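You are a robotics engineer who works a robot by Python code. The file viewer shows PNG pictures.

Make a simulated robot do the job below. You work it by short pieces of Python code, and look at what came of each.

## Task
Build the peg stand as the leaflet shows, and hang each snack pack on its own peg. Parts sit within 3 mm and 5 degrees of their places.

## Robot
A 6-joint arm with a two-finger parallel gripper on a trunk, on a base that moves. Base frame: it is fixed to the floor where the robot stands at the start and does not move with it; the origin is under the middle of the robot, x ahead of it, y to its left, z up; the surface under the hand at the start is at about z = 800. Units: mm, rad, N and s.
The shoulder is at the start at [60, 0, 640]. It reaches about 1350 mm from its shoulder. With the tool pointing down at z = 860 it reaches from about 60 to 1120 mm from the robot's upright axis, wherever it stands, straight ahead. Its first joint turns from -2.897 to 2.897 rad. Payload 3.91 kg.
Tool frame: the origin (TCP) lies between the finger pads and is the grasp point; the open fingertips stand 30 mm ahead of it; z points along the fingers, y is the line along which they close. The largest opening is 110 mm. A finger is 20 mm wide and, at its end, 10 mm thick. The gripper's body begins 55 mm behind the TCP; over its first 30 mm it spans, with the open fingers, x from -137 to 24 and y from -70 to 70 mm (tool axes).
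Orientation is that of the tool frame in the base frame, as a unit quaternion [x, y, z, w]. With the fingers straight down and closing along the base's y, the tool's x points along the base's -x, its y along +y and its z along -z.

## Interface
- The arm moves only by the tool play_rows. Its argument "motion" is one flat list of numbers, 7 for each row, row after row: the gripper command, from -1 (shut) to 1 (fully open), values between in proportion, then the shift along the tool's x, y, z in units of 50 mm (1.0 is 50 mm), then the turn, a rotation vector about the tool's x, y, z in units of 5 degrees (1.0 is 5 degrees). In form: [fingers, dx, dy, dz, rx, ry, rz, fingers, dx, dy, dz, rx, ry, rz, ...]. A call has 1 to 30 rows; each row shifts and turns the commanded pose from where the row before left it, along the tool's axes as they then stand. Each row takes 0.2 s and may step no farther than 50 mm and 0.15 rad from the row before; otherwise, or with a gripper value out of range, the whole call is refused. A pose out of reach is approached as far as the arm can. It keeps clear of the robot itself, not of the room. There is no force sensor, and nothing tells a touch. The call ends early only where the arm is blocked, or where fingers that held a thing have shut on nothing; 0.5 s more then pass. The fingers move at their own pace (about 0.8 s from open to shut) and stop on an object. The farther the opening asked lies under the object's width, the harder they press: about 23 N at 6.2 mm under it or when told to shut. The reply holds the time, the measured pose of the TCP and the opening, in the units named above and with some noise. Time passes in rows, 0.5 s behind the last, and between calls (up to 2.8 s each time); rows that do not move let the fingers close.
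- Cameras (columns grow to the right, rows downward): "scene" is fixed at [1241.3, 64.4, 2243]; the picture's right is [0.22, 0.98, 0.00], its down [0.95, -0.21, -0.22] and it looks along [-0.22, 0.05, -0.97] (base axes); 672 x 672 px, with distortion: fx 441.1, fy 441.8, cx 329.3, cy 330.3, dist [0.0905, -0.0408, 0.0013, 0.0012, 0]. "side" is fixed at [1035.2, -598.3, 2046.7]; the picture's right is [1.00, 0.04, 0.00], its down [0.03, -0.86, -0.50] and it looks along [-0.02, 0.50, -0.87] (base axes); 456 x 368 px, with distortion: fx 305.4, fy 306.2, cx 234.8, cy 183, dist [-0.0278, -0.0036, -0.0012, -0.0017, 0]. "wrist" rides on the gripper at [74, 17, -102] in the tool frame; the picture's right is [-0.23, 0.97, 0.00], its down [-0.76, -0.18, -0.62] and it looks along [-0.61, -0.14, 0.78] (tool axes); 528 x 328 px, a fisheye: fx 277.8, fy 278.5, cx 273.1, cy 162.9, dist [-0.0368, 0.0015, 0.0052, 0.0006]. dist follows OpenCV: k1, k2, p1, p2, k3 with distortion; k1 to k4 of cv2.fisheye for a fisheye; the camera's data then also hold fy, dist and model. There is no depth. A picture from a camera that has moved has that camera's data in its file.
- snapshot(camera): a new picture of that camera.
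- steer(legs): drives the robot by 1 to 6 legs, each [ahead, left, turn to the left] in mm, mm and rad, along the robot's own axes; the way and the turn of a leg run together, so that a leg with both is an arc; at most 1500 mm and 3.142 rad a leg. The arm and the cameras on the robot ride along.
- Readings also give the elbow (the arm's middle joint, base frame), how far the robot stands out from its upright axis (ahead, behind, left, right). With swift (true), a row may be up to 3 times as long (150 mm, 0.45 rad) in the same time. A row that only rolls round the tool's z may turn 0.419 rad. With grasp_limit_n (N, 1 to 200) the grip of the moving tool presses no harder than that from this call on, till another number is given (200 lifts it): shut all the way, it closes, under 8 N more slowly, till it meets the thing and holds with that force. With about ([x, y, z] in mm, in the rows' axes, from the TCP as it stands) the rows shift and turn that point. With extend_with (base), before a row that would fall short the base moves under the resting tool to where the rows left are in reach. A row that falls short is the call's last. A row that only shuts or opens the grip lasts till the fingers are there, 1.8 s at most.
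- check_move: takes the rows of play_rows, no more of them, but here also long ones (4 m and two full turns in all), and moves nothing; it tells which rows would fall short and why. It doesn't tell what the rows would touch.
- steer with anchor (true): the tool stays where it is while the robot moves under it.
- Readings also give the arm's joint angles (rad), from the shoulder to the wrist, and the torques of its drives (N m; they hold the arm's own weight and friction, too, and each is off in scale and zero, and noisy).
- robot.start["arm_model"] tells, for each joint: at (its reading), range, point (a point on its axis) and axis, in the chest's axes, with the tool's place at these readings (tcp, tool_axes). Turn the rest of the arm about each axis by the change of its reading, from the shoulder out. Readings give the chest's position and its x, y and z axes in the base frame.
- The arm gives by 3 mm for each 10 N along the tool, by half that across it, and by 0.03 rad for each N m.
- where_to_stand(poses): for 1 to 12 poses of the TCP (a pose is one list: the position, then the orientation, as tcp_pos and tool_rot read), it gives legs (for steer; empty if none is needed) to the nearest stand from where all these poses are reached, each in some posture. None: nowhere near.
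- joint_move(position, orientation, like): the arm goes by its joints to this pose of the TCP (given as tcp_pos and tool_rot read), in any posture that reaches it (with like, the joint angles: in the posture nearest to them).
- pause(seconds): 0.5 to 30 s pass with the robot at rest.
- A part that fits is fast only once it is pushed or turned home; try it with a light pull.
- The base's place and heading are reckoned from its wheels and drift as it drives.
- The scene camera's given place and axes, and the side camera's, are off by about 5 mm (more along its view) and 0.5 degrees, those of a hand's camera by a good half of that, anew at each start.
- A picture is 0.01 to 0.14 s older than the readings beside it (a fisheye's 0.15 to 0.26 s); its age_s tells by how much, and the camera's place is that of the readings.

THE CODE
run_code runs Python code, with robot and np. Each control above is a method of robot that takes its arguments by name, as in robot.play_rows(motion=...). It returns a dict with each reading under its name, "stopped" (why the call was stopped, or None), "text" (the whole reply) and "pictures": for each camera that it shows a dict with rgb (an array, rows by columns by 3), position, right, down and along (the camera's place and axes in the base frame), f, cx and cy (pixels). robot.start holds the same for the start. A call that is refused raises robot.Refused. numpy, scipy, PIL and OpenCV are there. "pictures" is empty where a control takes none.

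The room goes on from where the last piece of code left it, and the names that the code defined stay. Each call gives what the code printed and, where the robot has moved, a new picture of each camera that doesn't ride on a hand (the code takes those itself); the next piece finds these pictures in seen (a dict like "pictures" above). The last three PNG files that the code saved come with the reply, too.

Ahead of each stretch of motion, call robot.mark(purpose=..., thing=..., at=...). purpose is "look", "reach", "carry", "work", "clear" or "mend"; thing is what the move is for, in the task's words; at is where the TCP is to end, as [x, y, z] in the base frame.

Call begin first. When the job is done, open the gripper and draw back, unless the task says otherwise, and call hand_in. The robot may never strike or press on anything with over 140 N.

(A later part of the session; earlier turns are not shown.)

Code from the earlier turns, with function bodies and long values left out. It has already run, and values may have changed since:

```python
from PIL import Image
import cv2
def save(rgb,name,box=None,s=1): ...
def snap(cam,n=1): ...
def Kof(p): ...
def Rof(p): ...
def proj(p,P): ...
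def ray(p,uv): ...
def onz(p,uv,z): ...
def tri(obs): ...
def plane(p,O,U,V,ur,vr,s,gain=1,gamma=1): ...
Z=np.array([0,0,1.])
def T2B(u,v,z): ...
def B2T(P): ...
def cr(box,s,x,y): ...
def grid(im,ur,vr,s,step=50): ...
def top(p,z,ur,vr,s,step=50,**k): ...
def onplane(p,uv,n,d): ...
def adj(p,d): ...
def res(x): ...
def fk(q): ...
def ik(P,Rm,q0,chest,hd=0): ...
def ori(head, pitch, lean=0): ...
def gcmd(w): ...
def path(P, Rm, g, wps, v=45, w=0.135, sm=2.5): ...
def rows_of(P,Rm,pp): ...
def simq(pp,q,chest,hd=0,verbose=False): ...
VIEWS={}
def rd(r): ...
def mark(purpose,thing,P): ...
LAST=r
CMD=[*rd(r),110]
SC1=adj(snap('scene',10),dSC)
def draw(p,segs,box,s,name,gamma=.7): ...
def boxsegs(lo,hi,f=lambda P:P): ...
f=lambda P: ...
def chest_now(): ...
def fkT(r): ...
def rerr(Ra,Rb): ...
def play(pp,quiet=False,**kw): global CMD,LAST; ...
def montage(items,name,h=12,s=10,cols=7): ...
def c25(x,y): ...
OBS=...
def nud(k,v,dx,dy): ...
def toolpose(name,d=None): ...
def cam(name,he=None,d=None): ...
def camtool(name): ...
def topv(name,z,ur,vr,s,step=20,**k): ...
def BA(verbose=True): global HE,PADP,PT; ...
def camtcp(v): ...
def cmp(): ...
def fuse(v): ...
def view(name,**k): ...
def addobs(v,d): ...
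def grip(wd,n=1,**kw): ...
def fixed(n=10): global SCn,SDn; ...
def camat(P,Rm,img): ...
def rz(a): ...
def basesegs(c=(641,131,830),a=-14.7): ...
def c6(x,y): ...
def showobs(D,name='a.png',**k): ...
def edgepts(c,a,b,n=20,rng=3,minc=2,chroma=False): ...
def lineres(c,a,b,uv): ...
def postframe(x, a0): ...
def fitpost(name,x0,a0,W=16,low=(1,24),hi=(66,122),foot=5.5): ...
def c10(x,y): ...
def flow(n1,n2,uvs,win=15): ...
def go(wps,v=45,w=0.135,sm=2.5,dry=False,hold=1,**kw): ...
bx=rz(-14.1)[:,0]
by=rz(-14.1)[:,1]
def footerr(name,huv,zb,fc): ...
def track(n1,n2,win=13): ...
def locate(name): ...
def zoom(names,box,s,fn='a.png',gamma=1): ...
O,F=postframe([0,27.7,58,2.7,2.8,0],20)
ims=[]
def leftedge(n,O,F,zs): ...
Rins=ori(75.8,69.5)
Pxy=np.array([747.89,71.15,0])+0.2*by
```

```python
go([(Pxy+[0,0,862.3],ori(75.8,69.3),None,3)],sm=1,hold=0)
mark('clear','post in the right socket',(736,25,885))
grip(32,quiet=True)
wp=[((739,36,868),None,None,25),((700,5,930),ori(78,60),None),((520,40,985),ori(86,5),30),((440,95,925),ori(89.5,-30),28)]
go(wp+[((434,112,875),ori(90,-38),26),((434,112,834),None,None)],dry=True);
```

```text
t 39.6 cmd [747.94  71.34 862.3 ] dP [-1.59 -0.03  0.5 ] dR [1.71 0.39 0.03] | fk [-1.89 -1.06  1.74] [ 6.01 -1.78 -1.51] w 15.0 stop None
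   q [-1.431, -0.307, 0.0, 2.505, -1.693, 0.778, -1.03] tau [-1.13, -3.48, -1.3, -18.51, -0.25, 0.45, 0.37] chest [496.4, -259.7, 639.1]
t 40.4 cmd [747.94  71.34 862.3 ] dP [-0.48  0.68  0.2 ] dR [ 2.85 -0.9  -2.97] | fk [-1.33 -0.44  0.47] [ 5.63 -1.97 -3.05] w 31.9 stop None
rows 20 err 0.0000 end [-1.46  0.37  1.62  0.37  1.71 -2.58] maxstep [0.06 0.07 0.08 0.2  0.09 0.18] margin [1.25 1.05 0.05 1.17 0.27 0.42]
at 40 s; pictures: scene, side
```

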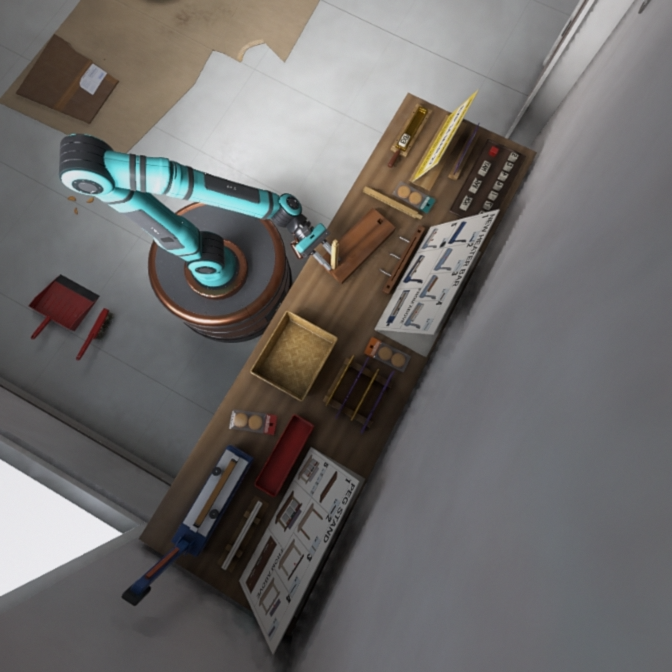

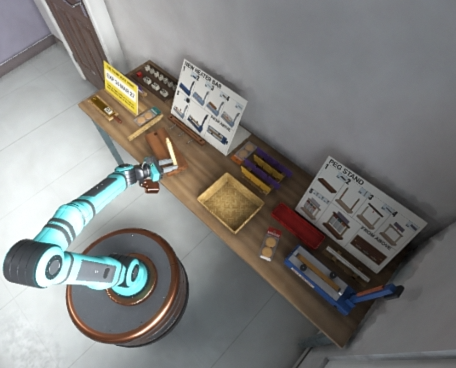

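```python
view('w23',show=False); zoom(['w23'],(200,60,340,200),6,'a.png')
pp=path(*CMD,wp); print(robot.check_move(motion=[float(a) for r_ in rows_of(CMD[0],CMD[1],pp) for a in r_])['text'])
go(wp[:1],hold=0,sm=1.5)
mark('reach','near post of the peg stand',(434,112,834))
go(wp[1:]); view('w24')
save(np.hstack([topv(n,817.5,(360,560),(0,300),3.5,10) for n in('w11','w24')]),'b.png')
```

```text
w23 cam-cmd [-0.99  0.65 -1.3 ] [ 5.3   0.26 -3.24]
every row is in reach
t 41.4 cmd [739.  36. 868.] dP [-2.46  0.7  -0.8 ] dR [ 2.85 -0.9  -2.97] | fk [-1.64 -1.21  0.55] [ 7.15 -0.93 -3.01] w 31.9 stop None
   q [-1.518, -0.36, 0.0, 2.532, -1.613, 0.848, -1.072] tau [-0.09, -1.56, -1.43, -20.26, -0.64, 1.27, 0.3] chest [496.4, -259.8, 639.1]
t 45.7 cmd [440.  95. 925.] dP [-1.51 -1.2  -0.7 ] dR [ 4.81 -1.55  0.91] | fk [-3.51 -2.08  0.12] [ 7.81 -3.17  0.05] w 28.8 stop None
   q [-1.491, 0.258, 0.0, 1.573, 0.309, 1.724, -2.501] tau [-0.72, -45.79, -1.78, -20.9, 0.64, 1.43, 0.37] chest [495.8, -257.9, 639.5]
w24 cam-cmd [-1.69  0.61 -0.78] [ 6.95 -2.44  0.29]
at 46 s; pictures: scene, side, a.png, w24.png, b.png
```

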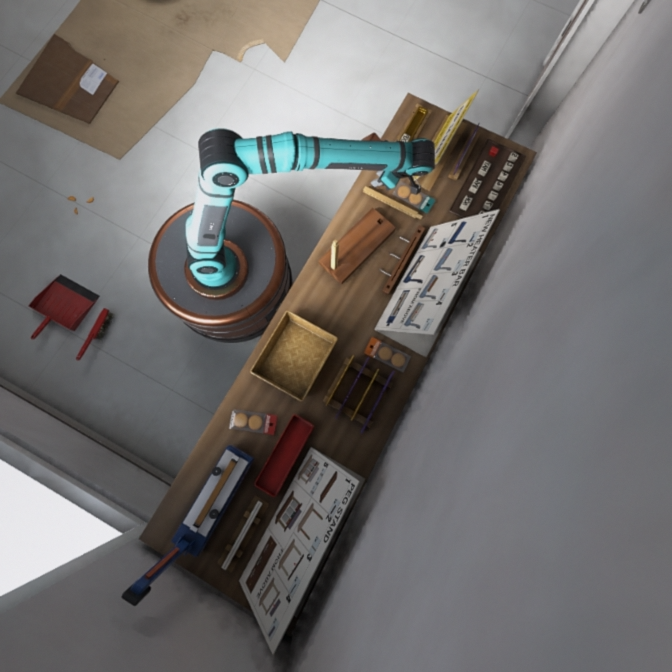

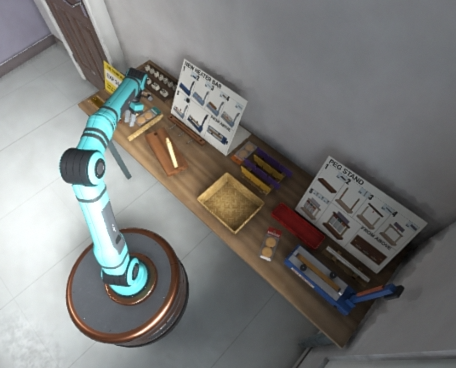

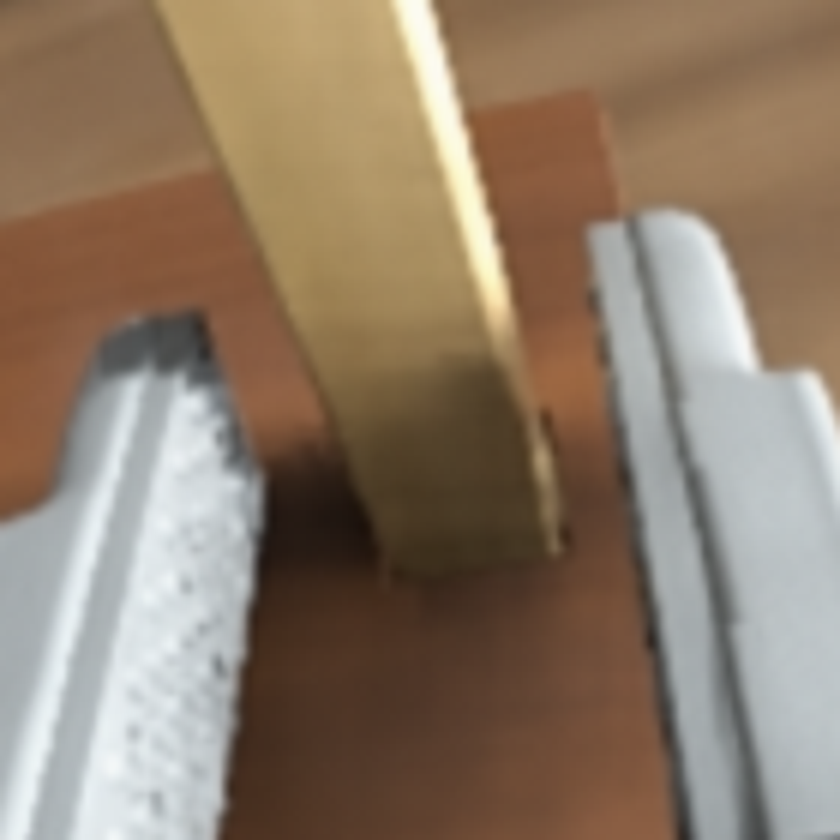

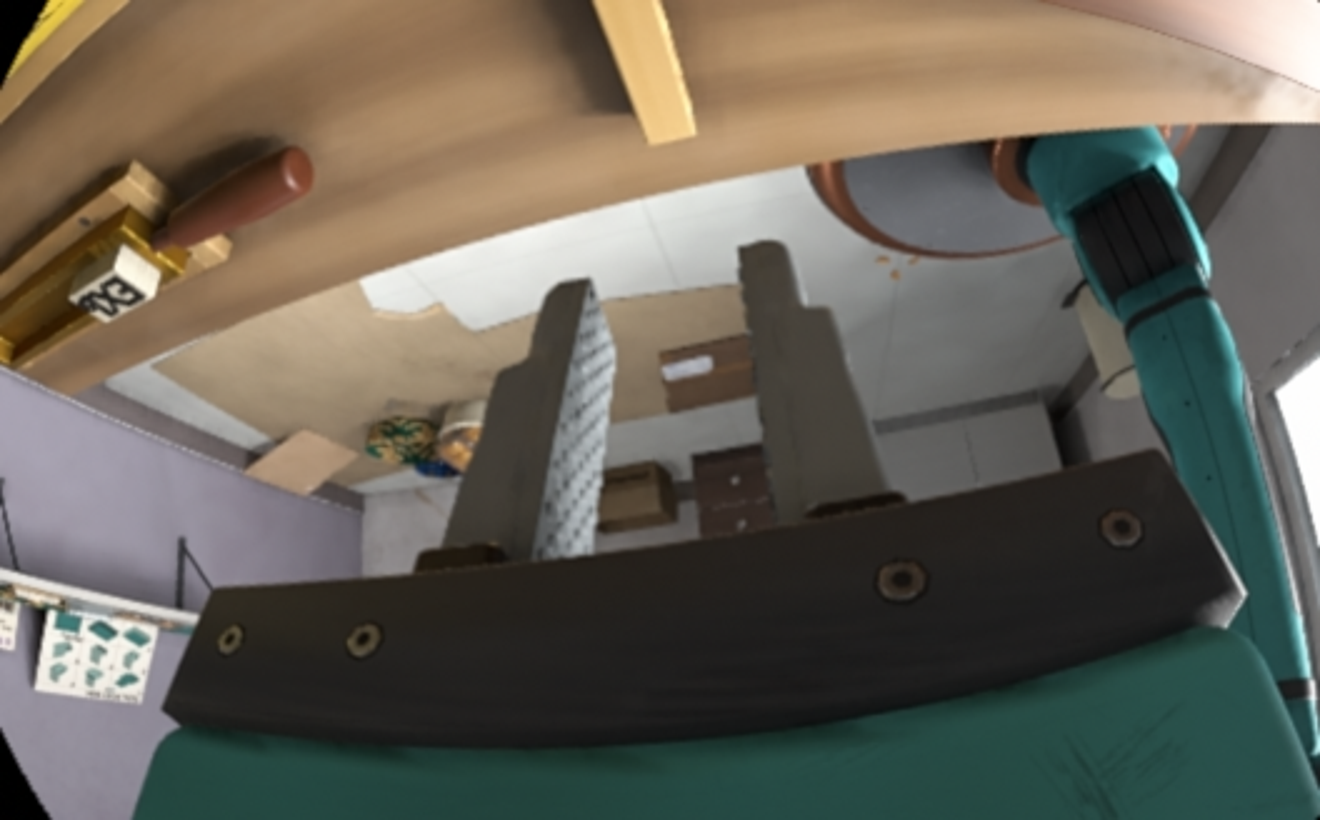

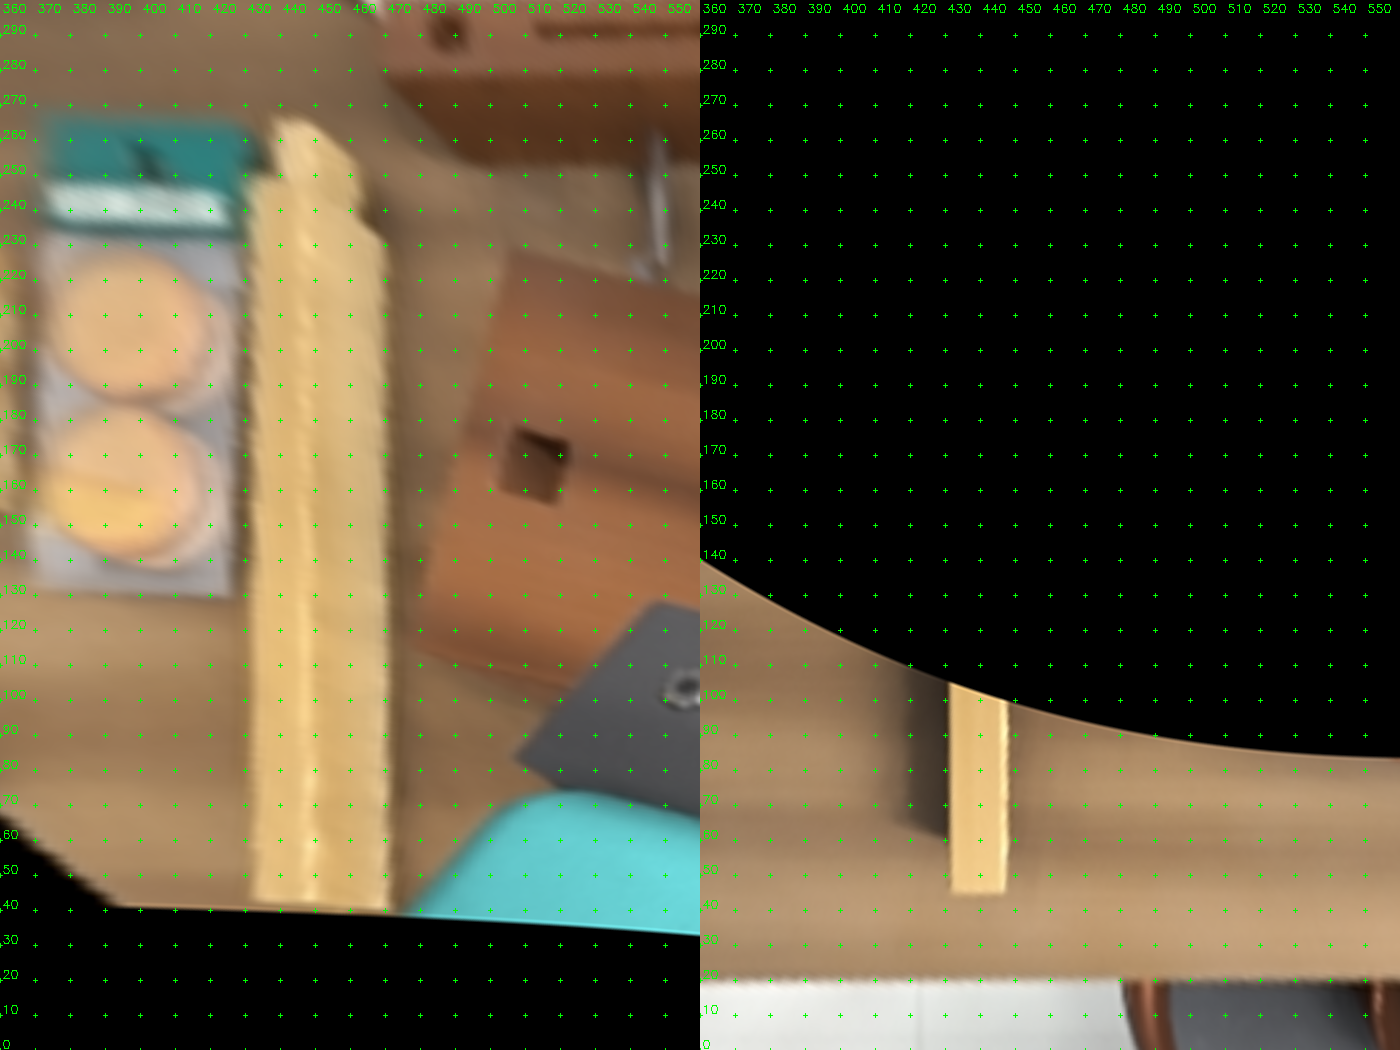

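```python
go([((440.6,112.5,862),ori(90.6,-38),26)],v=35); view('w25',show=False)
fixed(3)
save(np.hstack([topv('w25',817,(380,500),(0,200),5,10),top(SCn,817,(380,500),(0,200),5,10),top(SC1,817,(380,500),(0,200),5,10)]),'b.png')
```

```text
t 47.1 cmd [440.6 112.5 862. ] dP [-0.77 -1.35 -1.7 ] dR [-0.    4.09 -2.24] | fk [-2.91 -2.82 -0.21] [ 3.9   0.95 -0.9 ] w 25.9 stop None
   q [-1.459, 0.344, 0.0, 1.6, 0.365, 1.749, -2.573] tau [-0.65, -48.89, -1.73, -19.45, 0.5, 1.28, 0.29] chest [495.8, -257.7, 639.5]
w25 cam-cmd [-2.62 -0.56 -0.95] [ 4.04  3.83 -1.8 ]
at 47 s; pictures: scene, side, b.png
```

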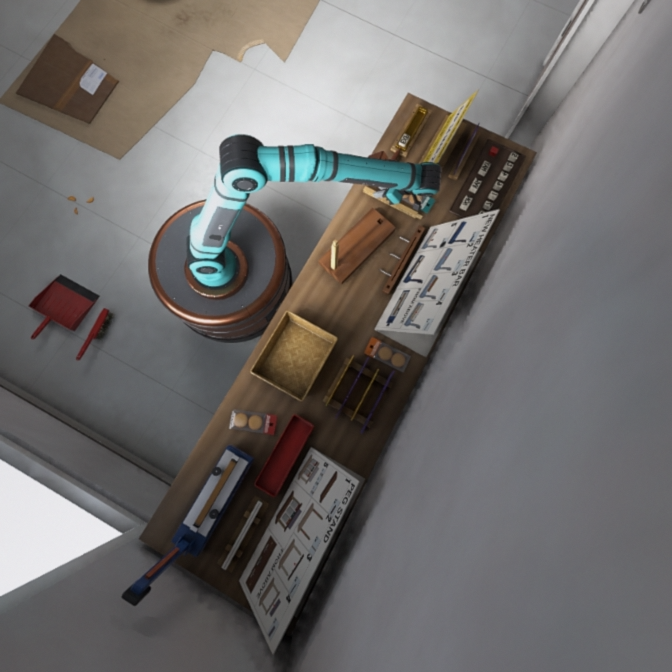

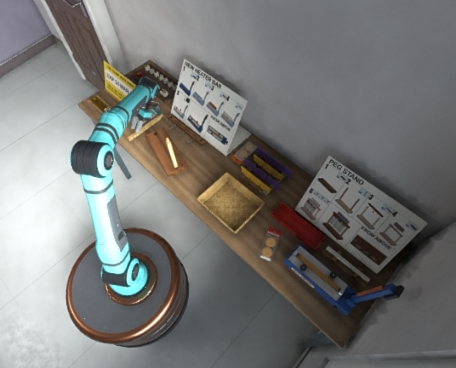

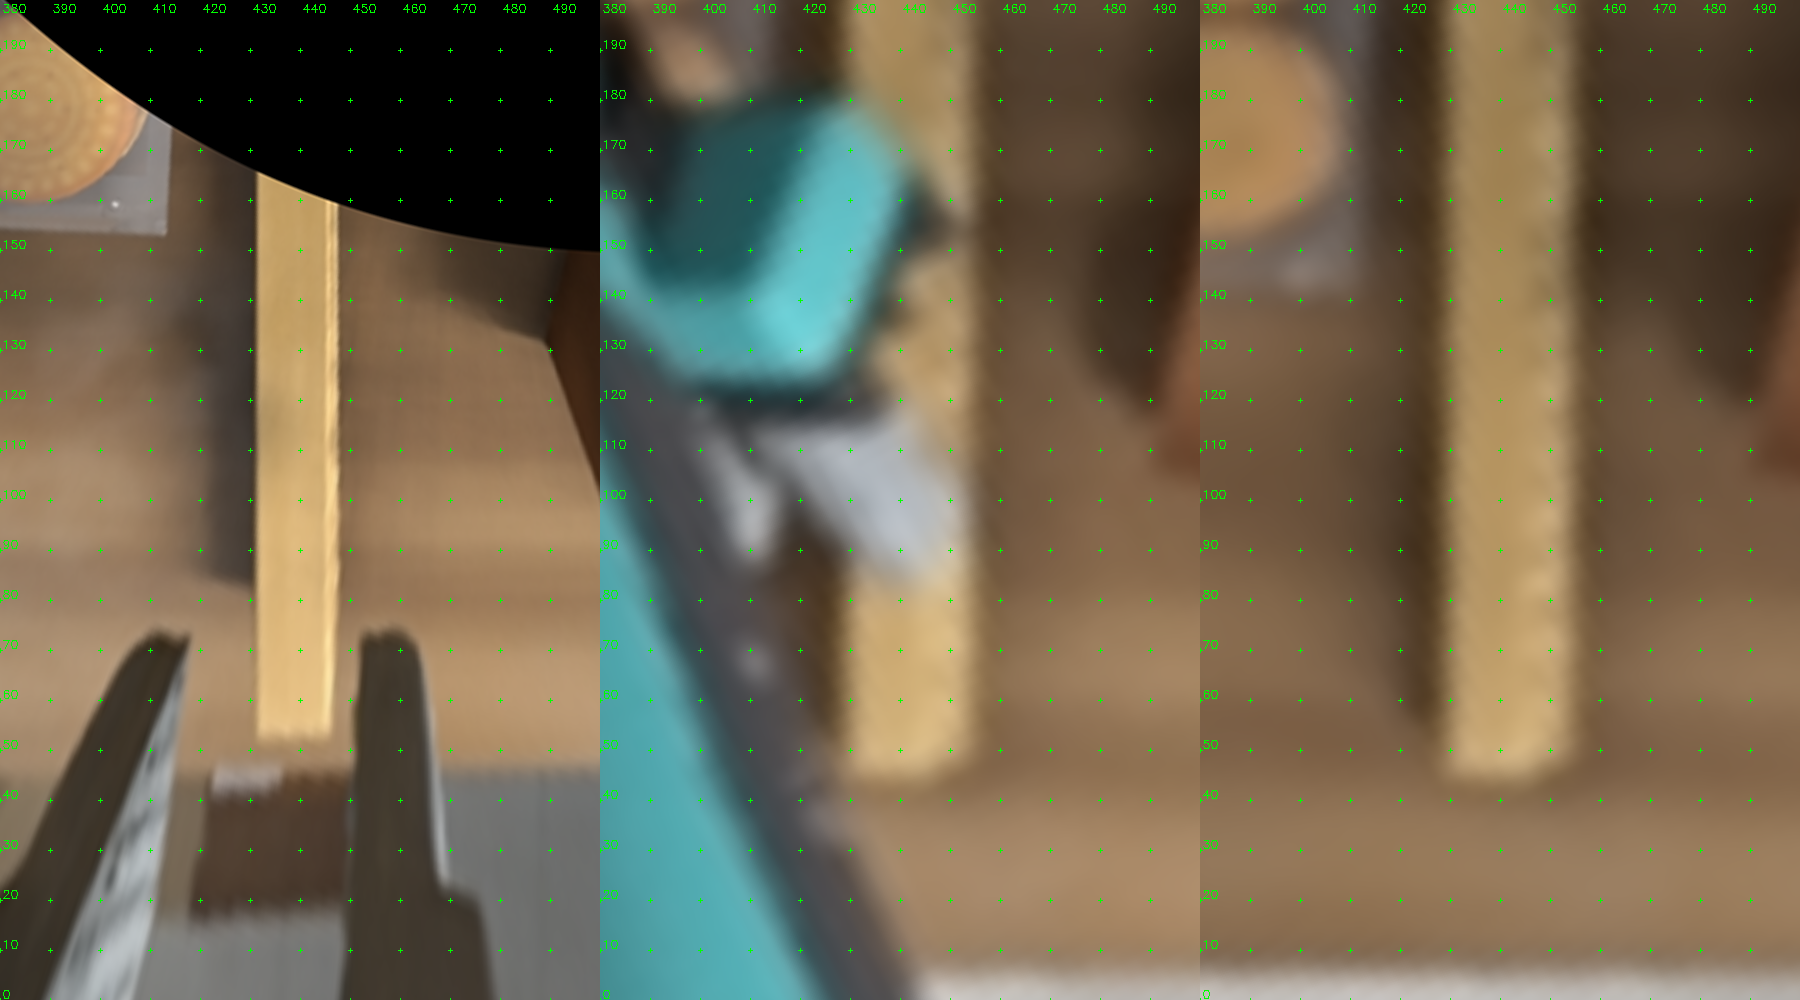

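```python
go([((440.3,112.5,834.3),ori(90.2,-38),None)],v=20,sm=2,hold=2); view('w26',show=False)
save(VIEWS['w26']['rgb'],'a.png',s=2)
save(np.hstack([topv('w26',z_,(380,500),(0,220),5,10) for z_ in(817,814)]),'b.png')
```

```text
t 48.4 cmd [440.3 112.5 834.3] dP [-2.   -0.83  0.3 ] dR [0.01 4.09 4.74] | fk [-2.8  -2.66  1.03] [4.47 2.44 6.5 ] w 25.9 stop None
   q [-1.459, 0.358, 0.0, 1.63, 0.363, 1.707, -2.59] tau [0.31, -49.26, -1.18, -19.89, 0.53, 1.42, 0.38] chest [495.8, -257.7, 639.5]
w26 cam-cmd [-1.21  0.2  -0.04] [3.21 4.1  4.69]
at 48 s; pictures: scene, side, a.png, b.png
```

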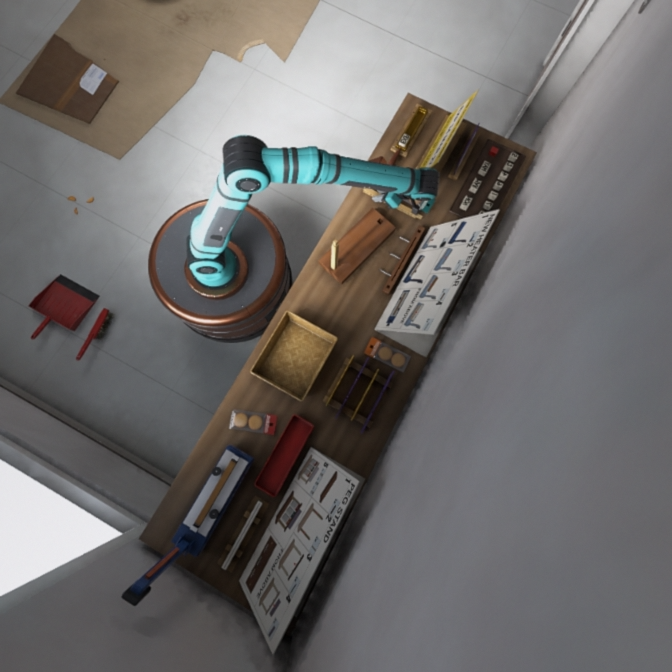

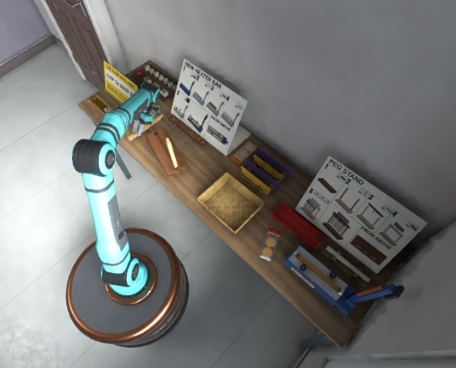

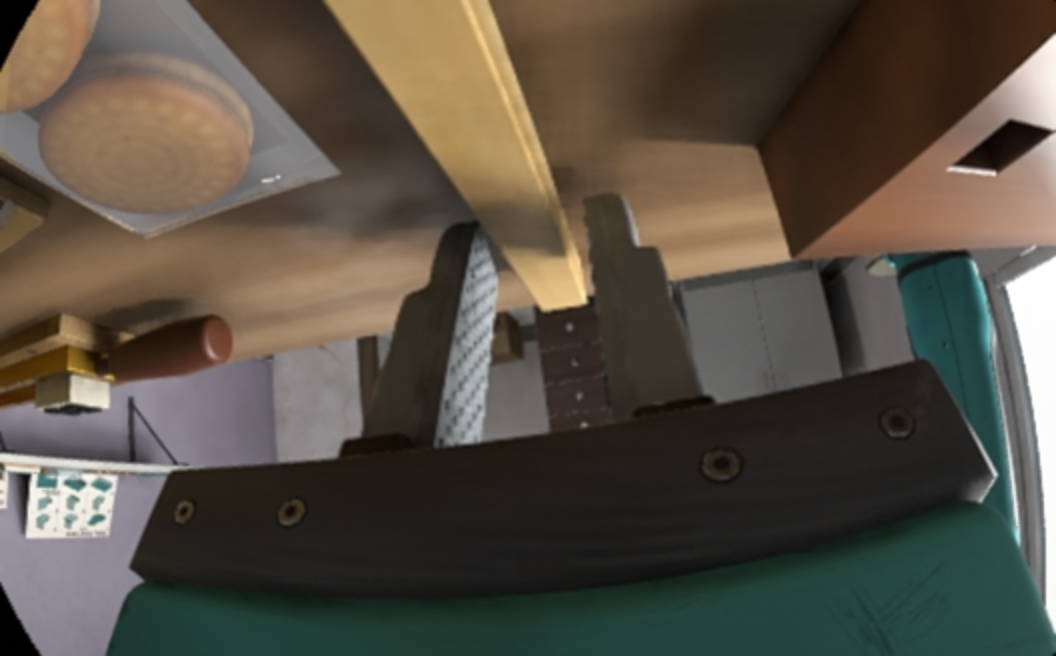

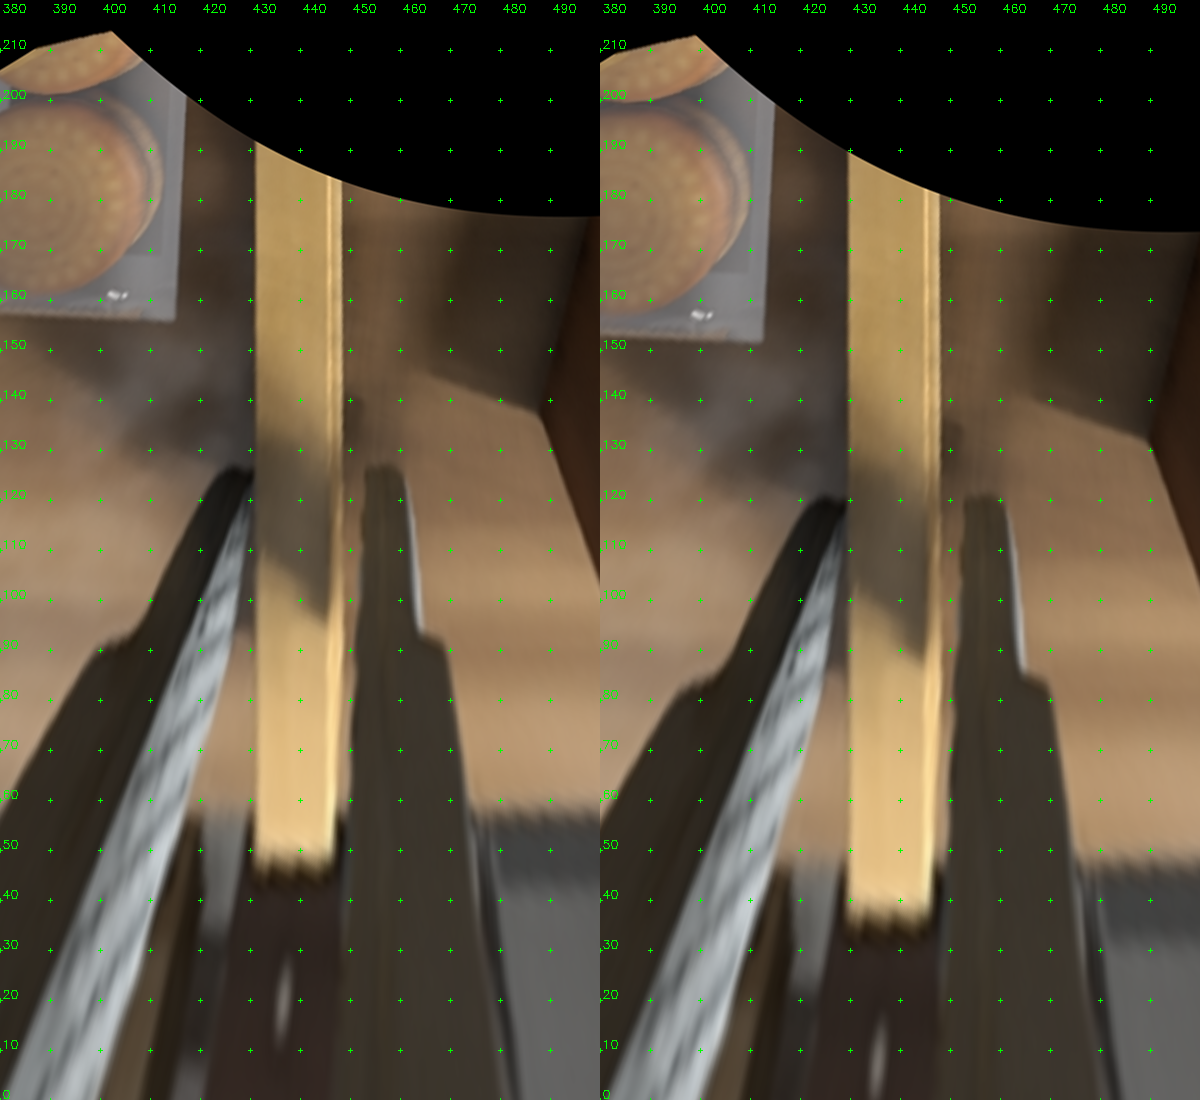

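```python
go([((440.3,112.5,832.4),None,None)],sm=.5,hold=0,quiet=True)
grip(0,n=2); view('w27',show=False)
mark('carry','post, to the left socket of the base',(524,132,876))
RinsA=ori(75.9,52)
wp=[((442,108,890),ori(90,-32),None,30),((500,115,950),ori(80,35),None),((520,128,935),RinsA,None),((525.5,131,910),None,None,15)]
go(wp,dry=True)
go(wp,hold=2); view('w28')
zoom(['w27','w28'],(245,115,315,195),10)
```

```text
t 49.0 cmd [440.3 112.5 832.4] dP [-0.95  0.24 -0.6 ] dR [0.01 4.09 4.74] | fk [-3.07 -2.34  0.27] [4.52 1.74 5.21] w 25.9 stop None
t 49.7 cmd [440.3 112.5 832.4] dP [-1.25 -0.17 -1.  ] dR [ 3.68  4.46 -2.91] | fk [-2.38 -2.35  0.79] [ 5.05  2.96 -3.37] w 15.1 stop None
   q [-1.457, 0.358, 0.0, 1.634, 0.367, 1.7, -2.585] tau [0.36, -48.86, -1.71, -19.72, 0.5, 1.58, 0.4] chest [495.8, -257.8, 639.5]
w27 cam-cmd [-1.19  0.22 -0.91] [ 3.88  4.35 -2.59]
rows 18 err 0.0000 end [-1.66 -0.03  2.05 -1.06  0.91 -1.47] maxstep [0.02 0.04 0.05 0.18 0.09 0.16] margin [1.19 1.42 0.51 1.81 0.3  0.42]
t 53.9 cmd [525.5 131.  910. ] dP [-1.52 -1.13 -0.9 ] dR [ 5.81 -0.87  2.56] | fk [-3.07 -2.13  0.02] [ 5.73 -0.91  3.45] w 15.1 stop None
   q [-1.672, -0.03, 0.0, 2.054, -1.066, 0.916, -1.463] tau [0.24, -26.02, -1.94, -21.32, -0.51, 0.59, 0.3] chest [495.7, -258.0, 639.6]
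w28 cam-cmd [-2.03 -1.82  0.02] [5.87 0.56 3.1 ]
at 54 s; pictures: scene, side, w28.png, a.png
```

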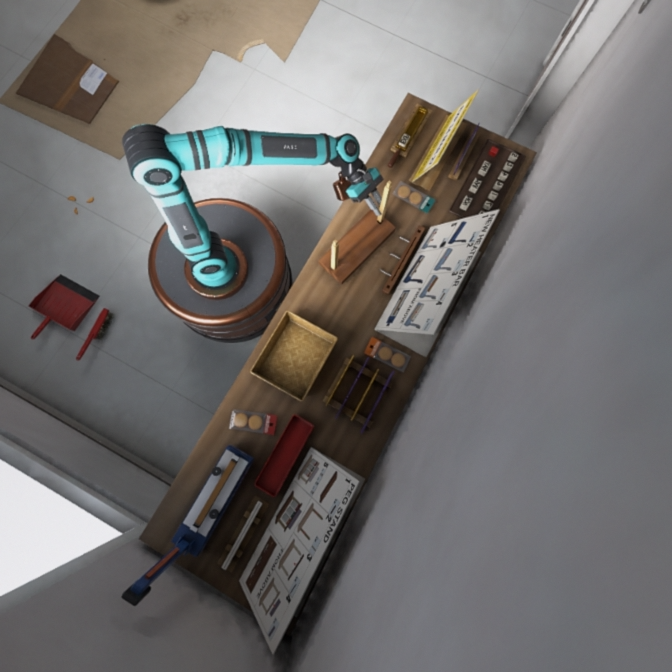

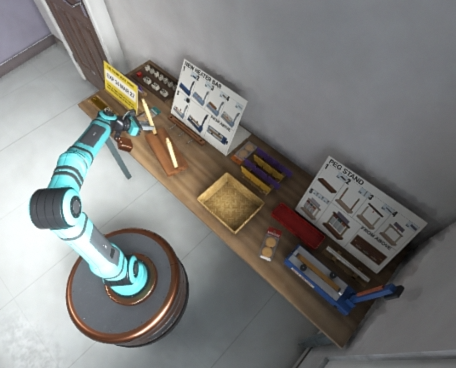

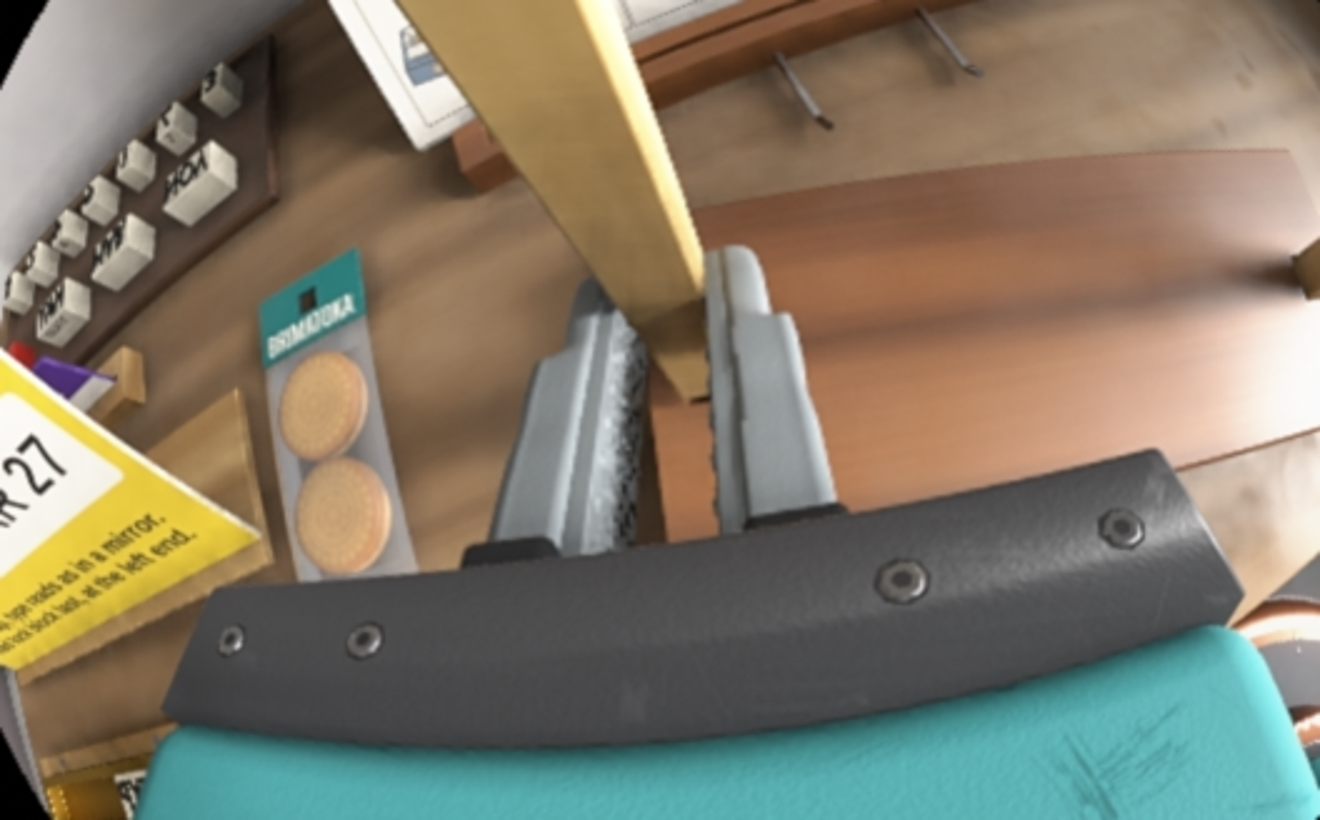

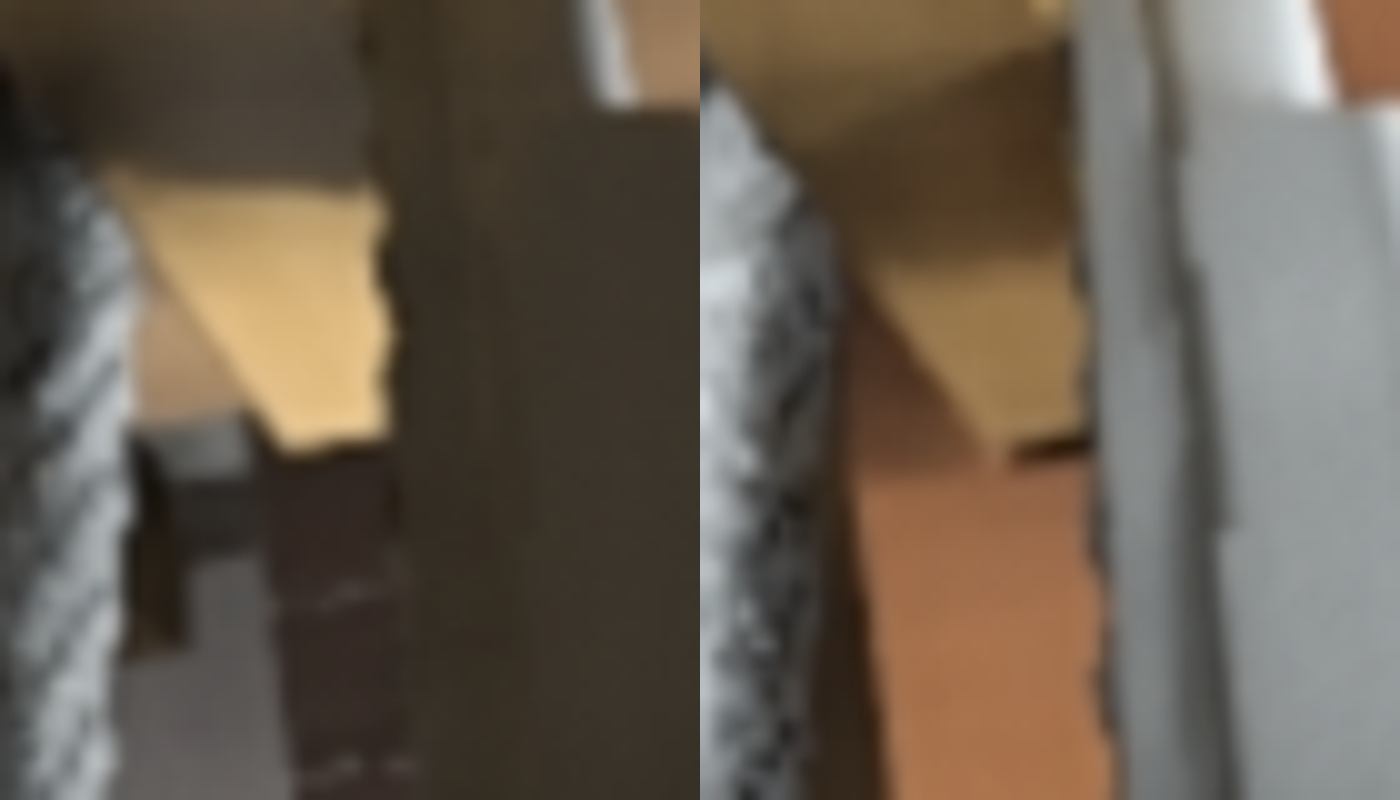

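```python
for k,uv in {'baseBR':(1289,149),'leaf2BL':(419,152),'tealhole':(307,298),'tealc':(359,246),'peg2':(829,125),'peg3':(979,72)}.items(): OBS[k]['w28']=c25(*uv)
showobs({k:{'w28':o['w28']} for k,o in OBS.items() if 'w28' in o})
bxx=(245,115)
a=np.radians(38); nT=np.array([np.sin(a),0,np.cos(a)])
ct=camtool('w28'); fuv=np.array(cr(bxx,10,283,457)); huv=np.array(cr(bxx,10,305,471))
fcA=onplane(ct,fuv,nT,831.5-816.3+0.3); print(fcA)
xp=fitpost('w27',[0,23.5,68,0,0,0],38,W=16,low=(1,30),hi=(85,135),foot=7)
d,rr=footerr('w28',huv,830.4,fcA)
locate('w28'); print([ (k,(proj(cam('w28'),PT[k])-o['w28']).round(1)) for k,o in OBS.items() if 'w28' in o])
d,rr=footerr('w28',huv,830.4,fcA)
print(PT['hL']-8.4*bx-8.4*by)
c=cam('w28'); a=PT['baseBL']+30*bx; b=a+230*bx; e=onz(c,edgepts(c,a,b,30,chroma=True),830.4); print(np.degrees(np.arctan(np.polyfit(e[:,0],e[:,1],1)[0])), np.mean((e-onz(c,huv,830.4))@by))
print(toolpose('w28')[1][:,1]*1000)
```

```text
[-46.03  -8.25  55.63]
w27 [ -0.01  25.26  72.19 -13.49  -2.71   0.  ] rms 0.17 [25, 21, 10, 4]
foot [519.47 146.97 839.14] hole [519.92 147.87 830.4 ] hole-foot (along, back, z) [ 0.22  0.99 -8.74] ray/mm -0.14219163503921692 0.2652096734816467
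w28 located [522.53 131.58 908.16] -cmd [-2.97  0.58 -1.84] [7.02 2.72 7.88]
[('baseBR', array([ 0.1, -0.1])), ('leaf2BL', array([ 0.1, -1.7])), ('peg2', array([ 0.2, -0.1])), ('tealhole', array([0.4, 0.4])), ('tealc', array([-0.3,  0.1])), ('peg3', array([-1.7,  0.5]))]
foot [517.98 149.08 837.77] hole [518.5  149.61 830.4 ] hole-foot (along, back, z) [ 0.38  0.64 -7.37] ray/mm -0.14667988759354303 0.2650711553960544
[519.2  149.48 830.36]
-14.029843281322657 63.28425390178859
[ 971.76 -235.95   -4.33]
at 54 s; pictures: a.png
```

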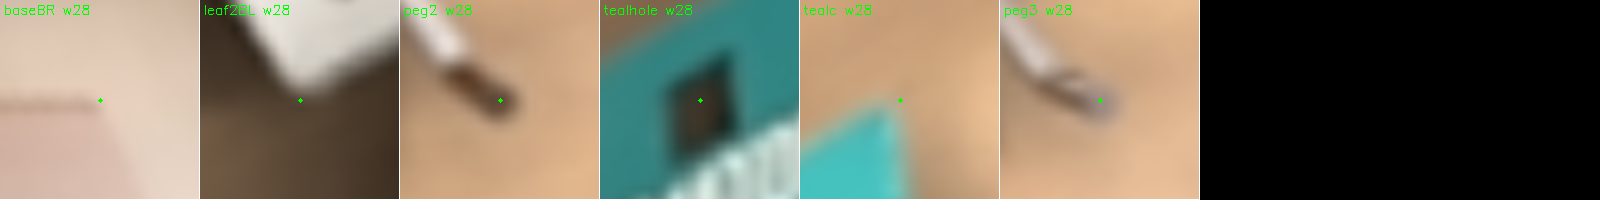

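```python
P=CMD[0].copy(); RinsA=ori(75.6,52)
go([(P+1.1*bx+0.05*by-3.5*Z,RinsA,None,2.5),(P+0.4*bx+1.35*by-9*Z,None,None,1.8),(P+0.5*bx+1.2*by-12.5*Z,None,None,2.5)],sm=.5,hold=2); view('w29',show=False)
track('w28','w29'); locate('w29')
zoom(['w28','w29'],(255,135,295,185),16)
```

```text
t 55.7 cmd [526.28 132.04 897.5 ] dP [-1.27  0.74 -1.1 ] dR [ 7.02 -0.66  1.02] | fk [-2.85 -0.76  1.05] [ 9.54 -2.31 -0.02] w 15.1 stop None
   q [-1.67, -0.019, 0.0, 2.066, -1.086, 0.911, -1.431] tau [-1.25, -25.58, -1.36, -20.75, -0.25, 0.49, 0.35] chest [495.8, -257.9, 639.6]
w29 cam-cmd [-1.48  0.33 -1.86] [ 9.23 -1.11 -0.08]
tracked ['baseBR', 'leaf2BL', 'peg2', 'tealhole', 'peg3']
w29 located [522.66 132.71 895.17] -cmd [-3.62  0.67 -2.33] [ 8.48 -0.02  2.34]
at 56 s; pictures: scene, side, a.png
```

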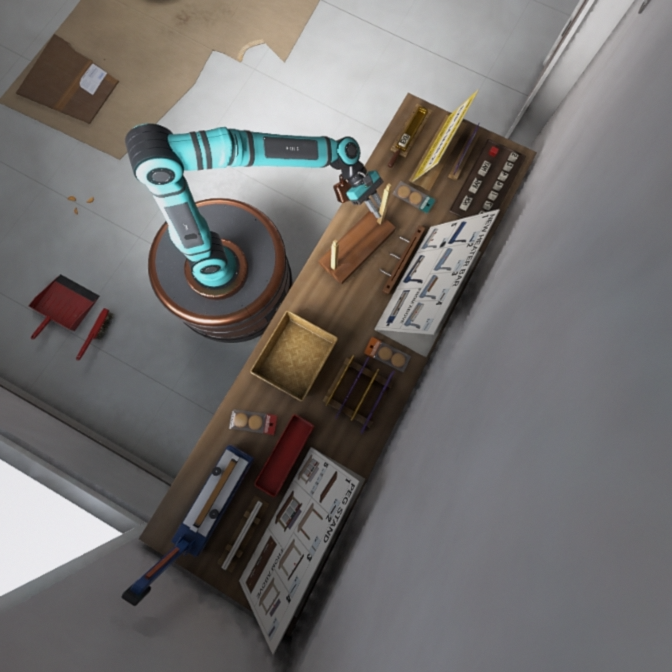

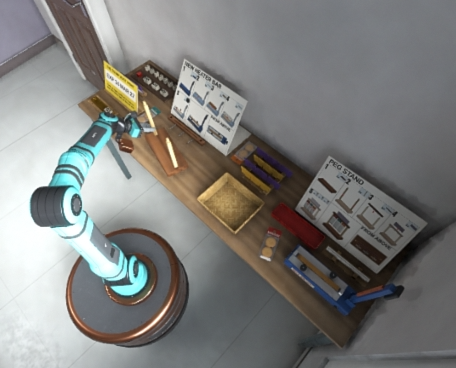

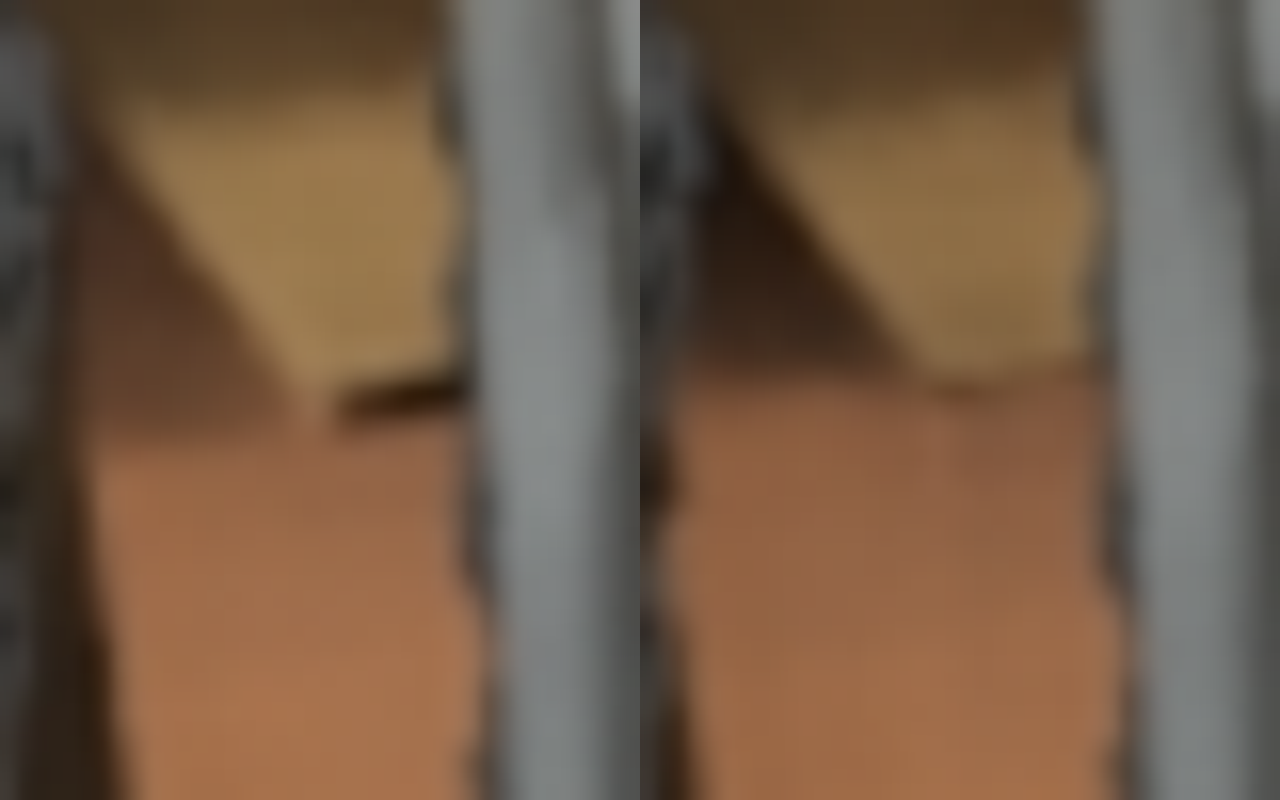

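```python
mark('work','post, press into the left socket',(526,132,876))
PA=CMD[0]*[1,1,0]
go([(PA+880*Z,None,None,7),(PA+873.5*Z,None,None,3)],sm=1,hold=2); view('w30',show=False); track('w29','w30'); locate('w30')
zs=VIEWS['w30']['tcp'][2]
go([(PA+(zs+4)*Z,None,None,4)],sm=1,hold=2); view('w31',show=False); track('w30','w31'); locate('w31')
print(flow('w30','w31',[OBS[k]['w30'] for k in OBS if 'w30' in OBS[k]]).T)
for n in['w29','w30','w31']:
    c=cam(n); a=PT['baseBL']+30*bx; b=a+200*bx; e=edgepts(c,a,b,20,chroma=True); print(n,np.median(lineres(c,a,b,e)[:6]),np.median(lineres(c,a,b,e)[-6:]))
zoom(['w30','w31'],(80,0,400,200),3)
```

```text
t 57.4 cmd [526.28 132.04 873.5 ] dP [-0.97 -1.26  3.4 ] dR [-2.94  0.19  1.03] | fk [-3.03 -1.89  3.64] [-0.14 -3.74  0.19] w 15.1 stop None
   q [-1.67, -0.003, 0.0, 2.089, -1.101, 0.894, -1.398] tau [-0.86, -19.0, -1.79, -15.06, -0.03, -0.03, 0.67] chest [495.7, -258.3, 639.6]
w30 cam-cmd [-1.79 -1.31  2.05] [-0.84 -1.46  1.14]
tracked ['leaf2BL', 'peg2', 'tealhole']
w30 located [522.97 131.21 875.49] -cmd [-3.31 -0.83  1.99] [ 1.51 -1.05  3.94]
t 58.5 cmd [526.28 132.04 880.22] dP [-0.   -0.54 -1.12] dR [-0.49  0.75 -2.66] | fk [-3.06 -2.02 -0.18] [ 0.98 -0.87 -0.1 ] w 15.1 stop None
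   q [-1.67, -0.007, 0.0, 2.087, -1.098, 0.895, -1.401] tau [-0.55, -26.86, -0.73, -21.62, -0.49, 0.57, 0.39] chest [495.7, -257.9, 639.6]
w31 cam-cmd [-2.29 -0.72 -1.09] [ 0.9   1.49 -0.02]
tracked ['leaf2BL', 'peg2', 'tealhole']
w31 located [523.28 131.44 877.97] -cmd [-3.   -0.6  -2.25] [1.61 0.14 2.85]
[[ 0.74 -0.3   1.48]
 [ 1.64  1.98  1.19]]
w29 -0.5978948848469734 -0.6041181895929251
w30 0.20083921483923706 -0.5598835042271575
w31 0.1001927754264599 -0.6970216441332272
at 59 s; pictures: scene, side, a.png
```

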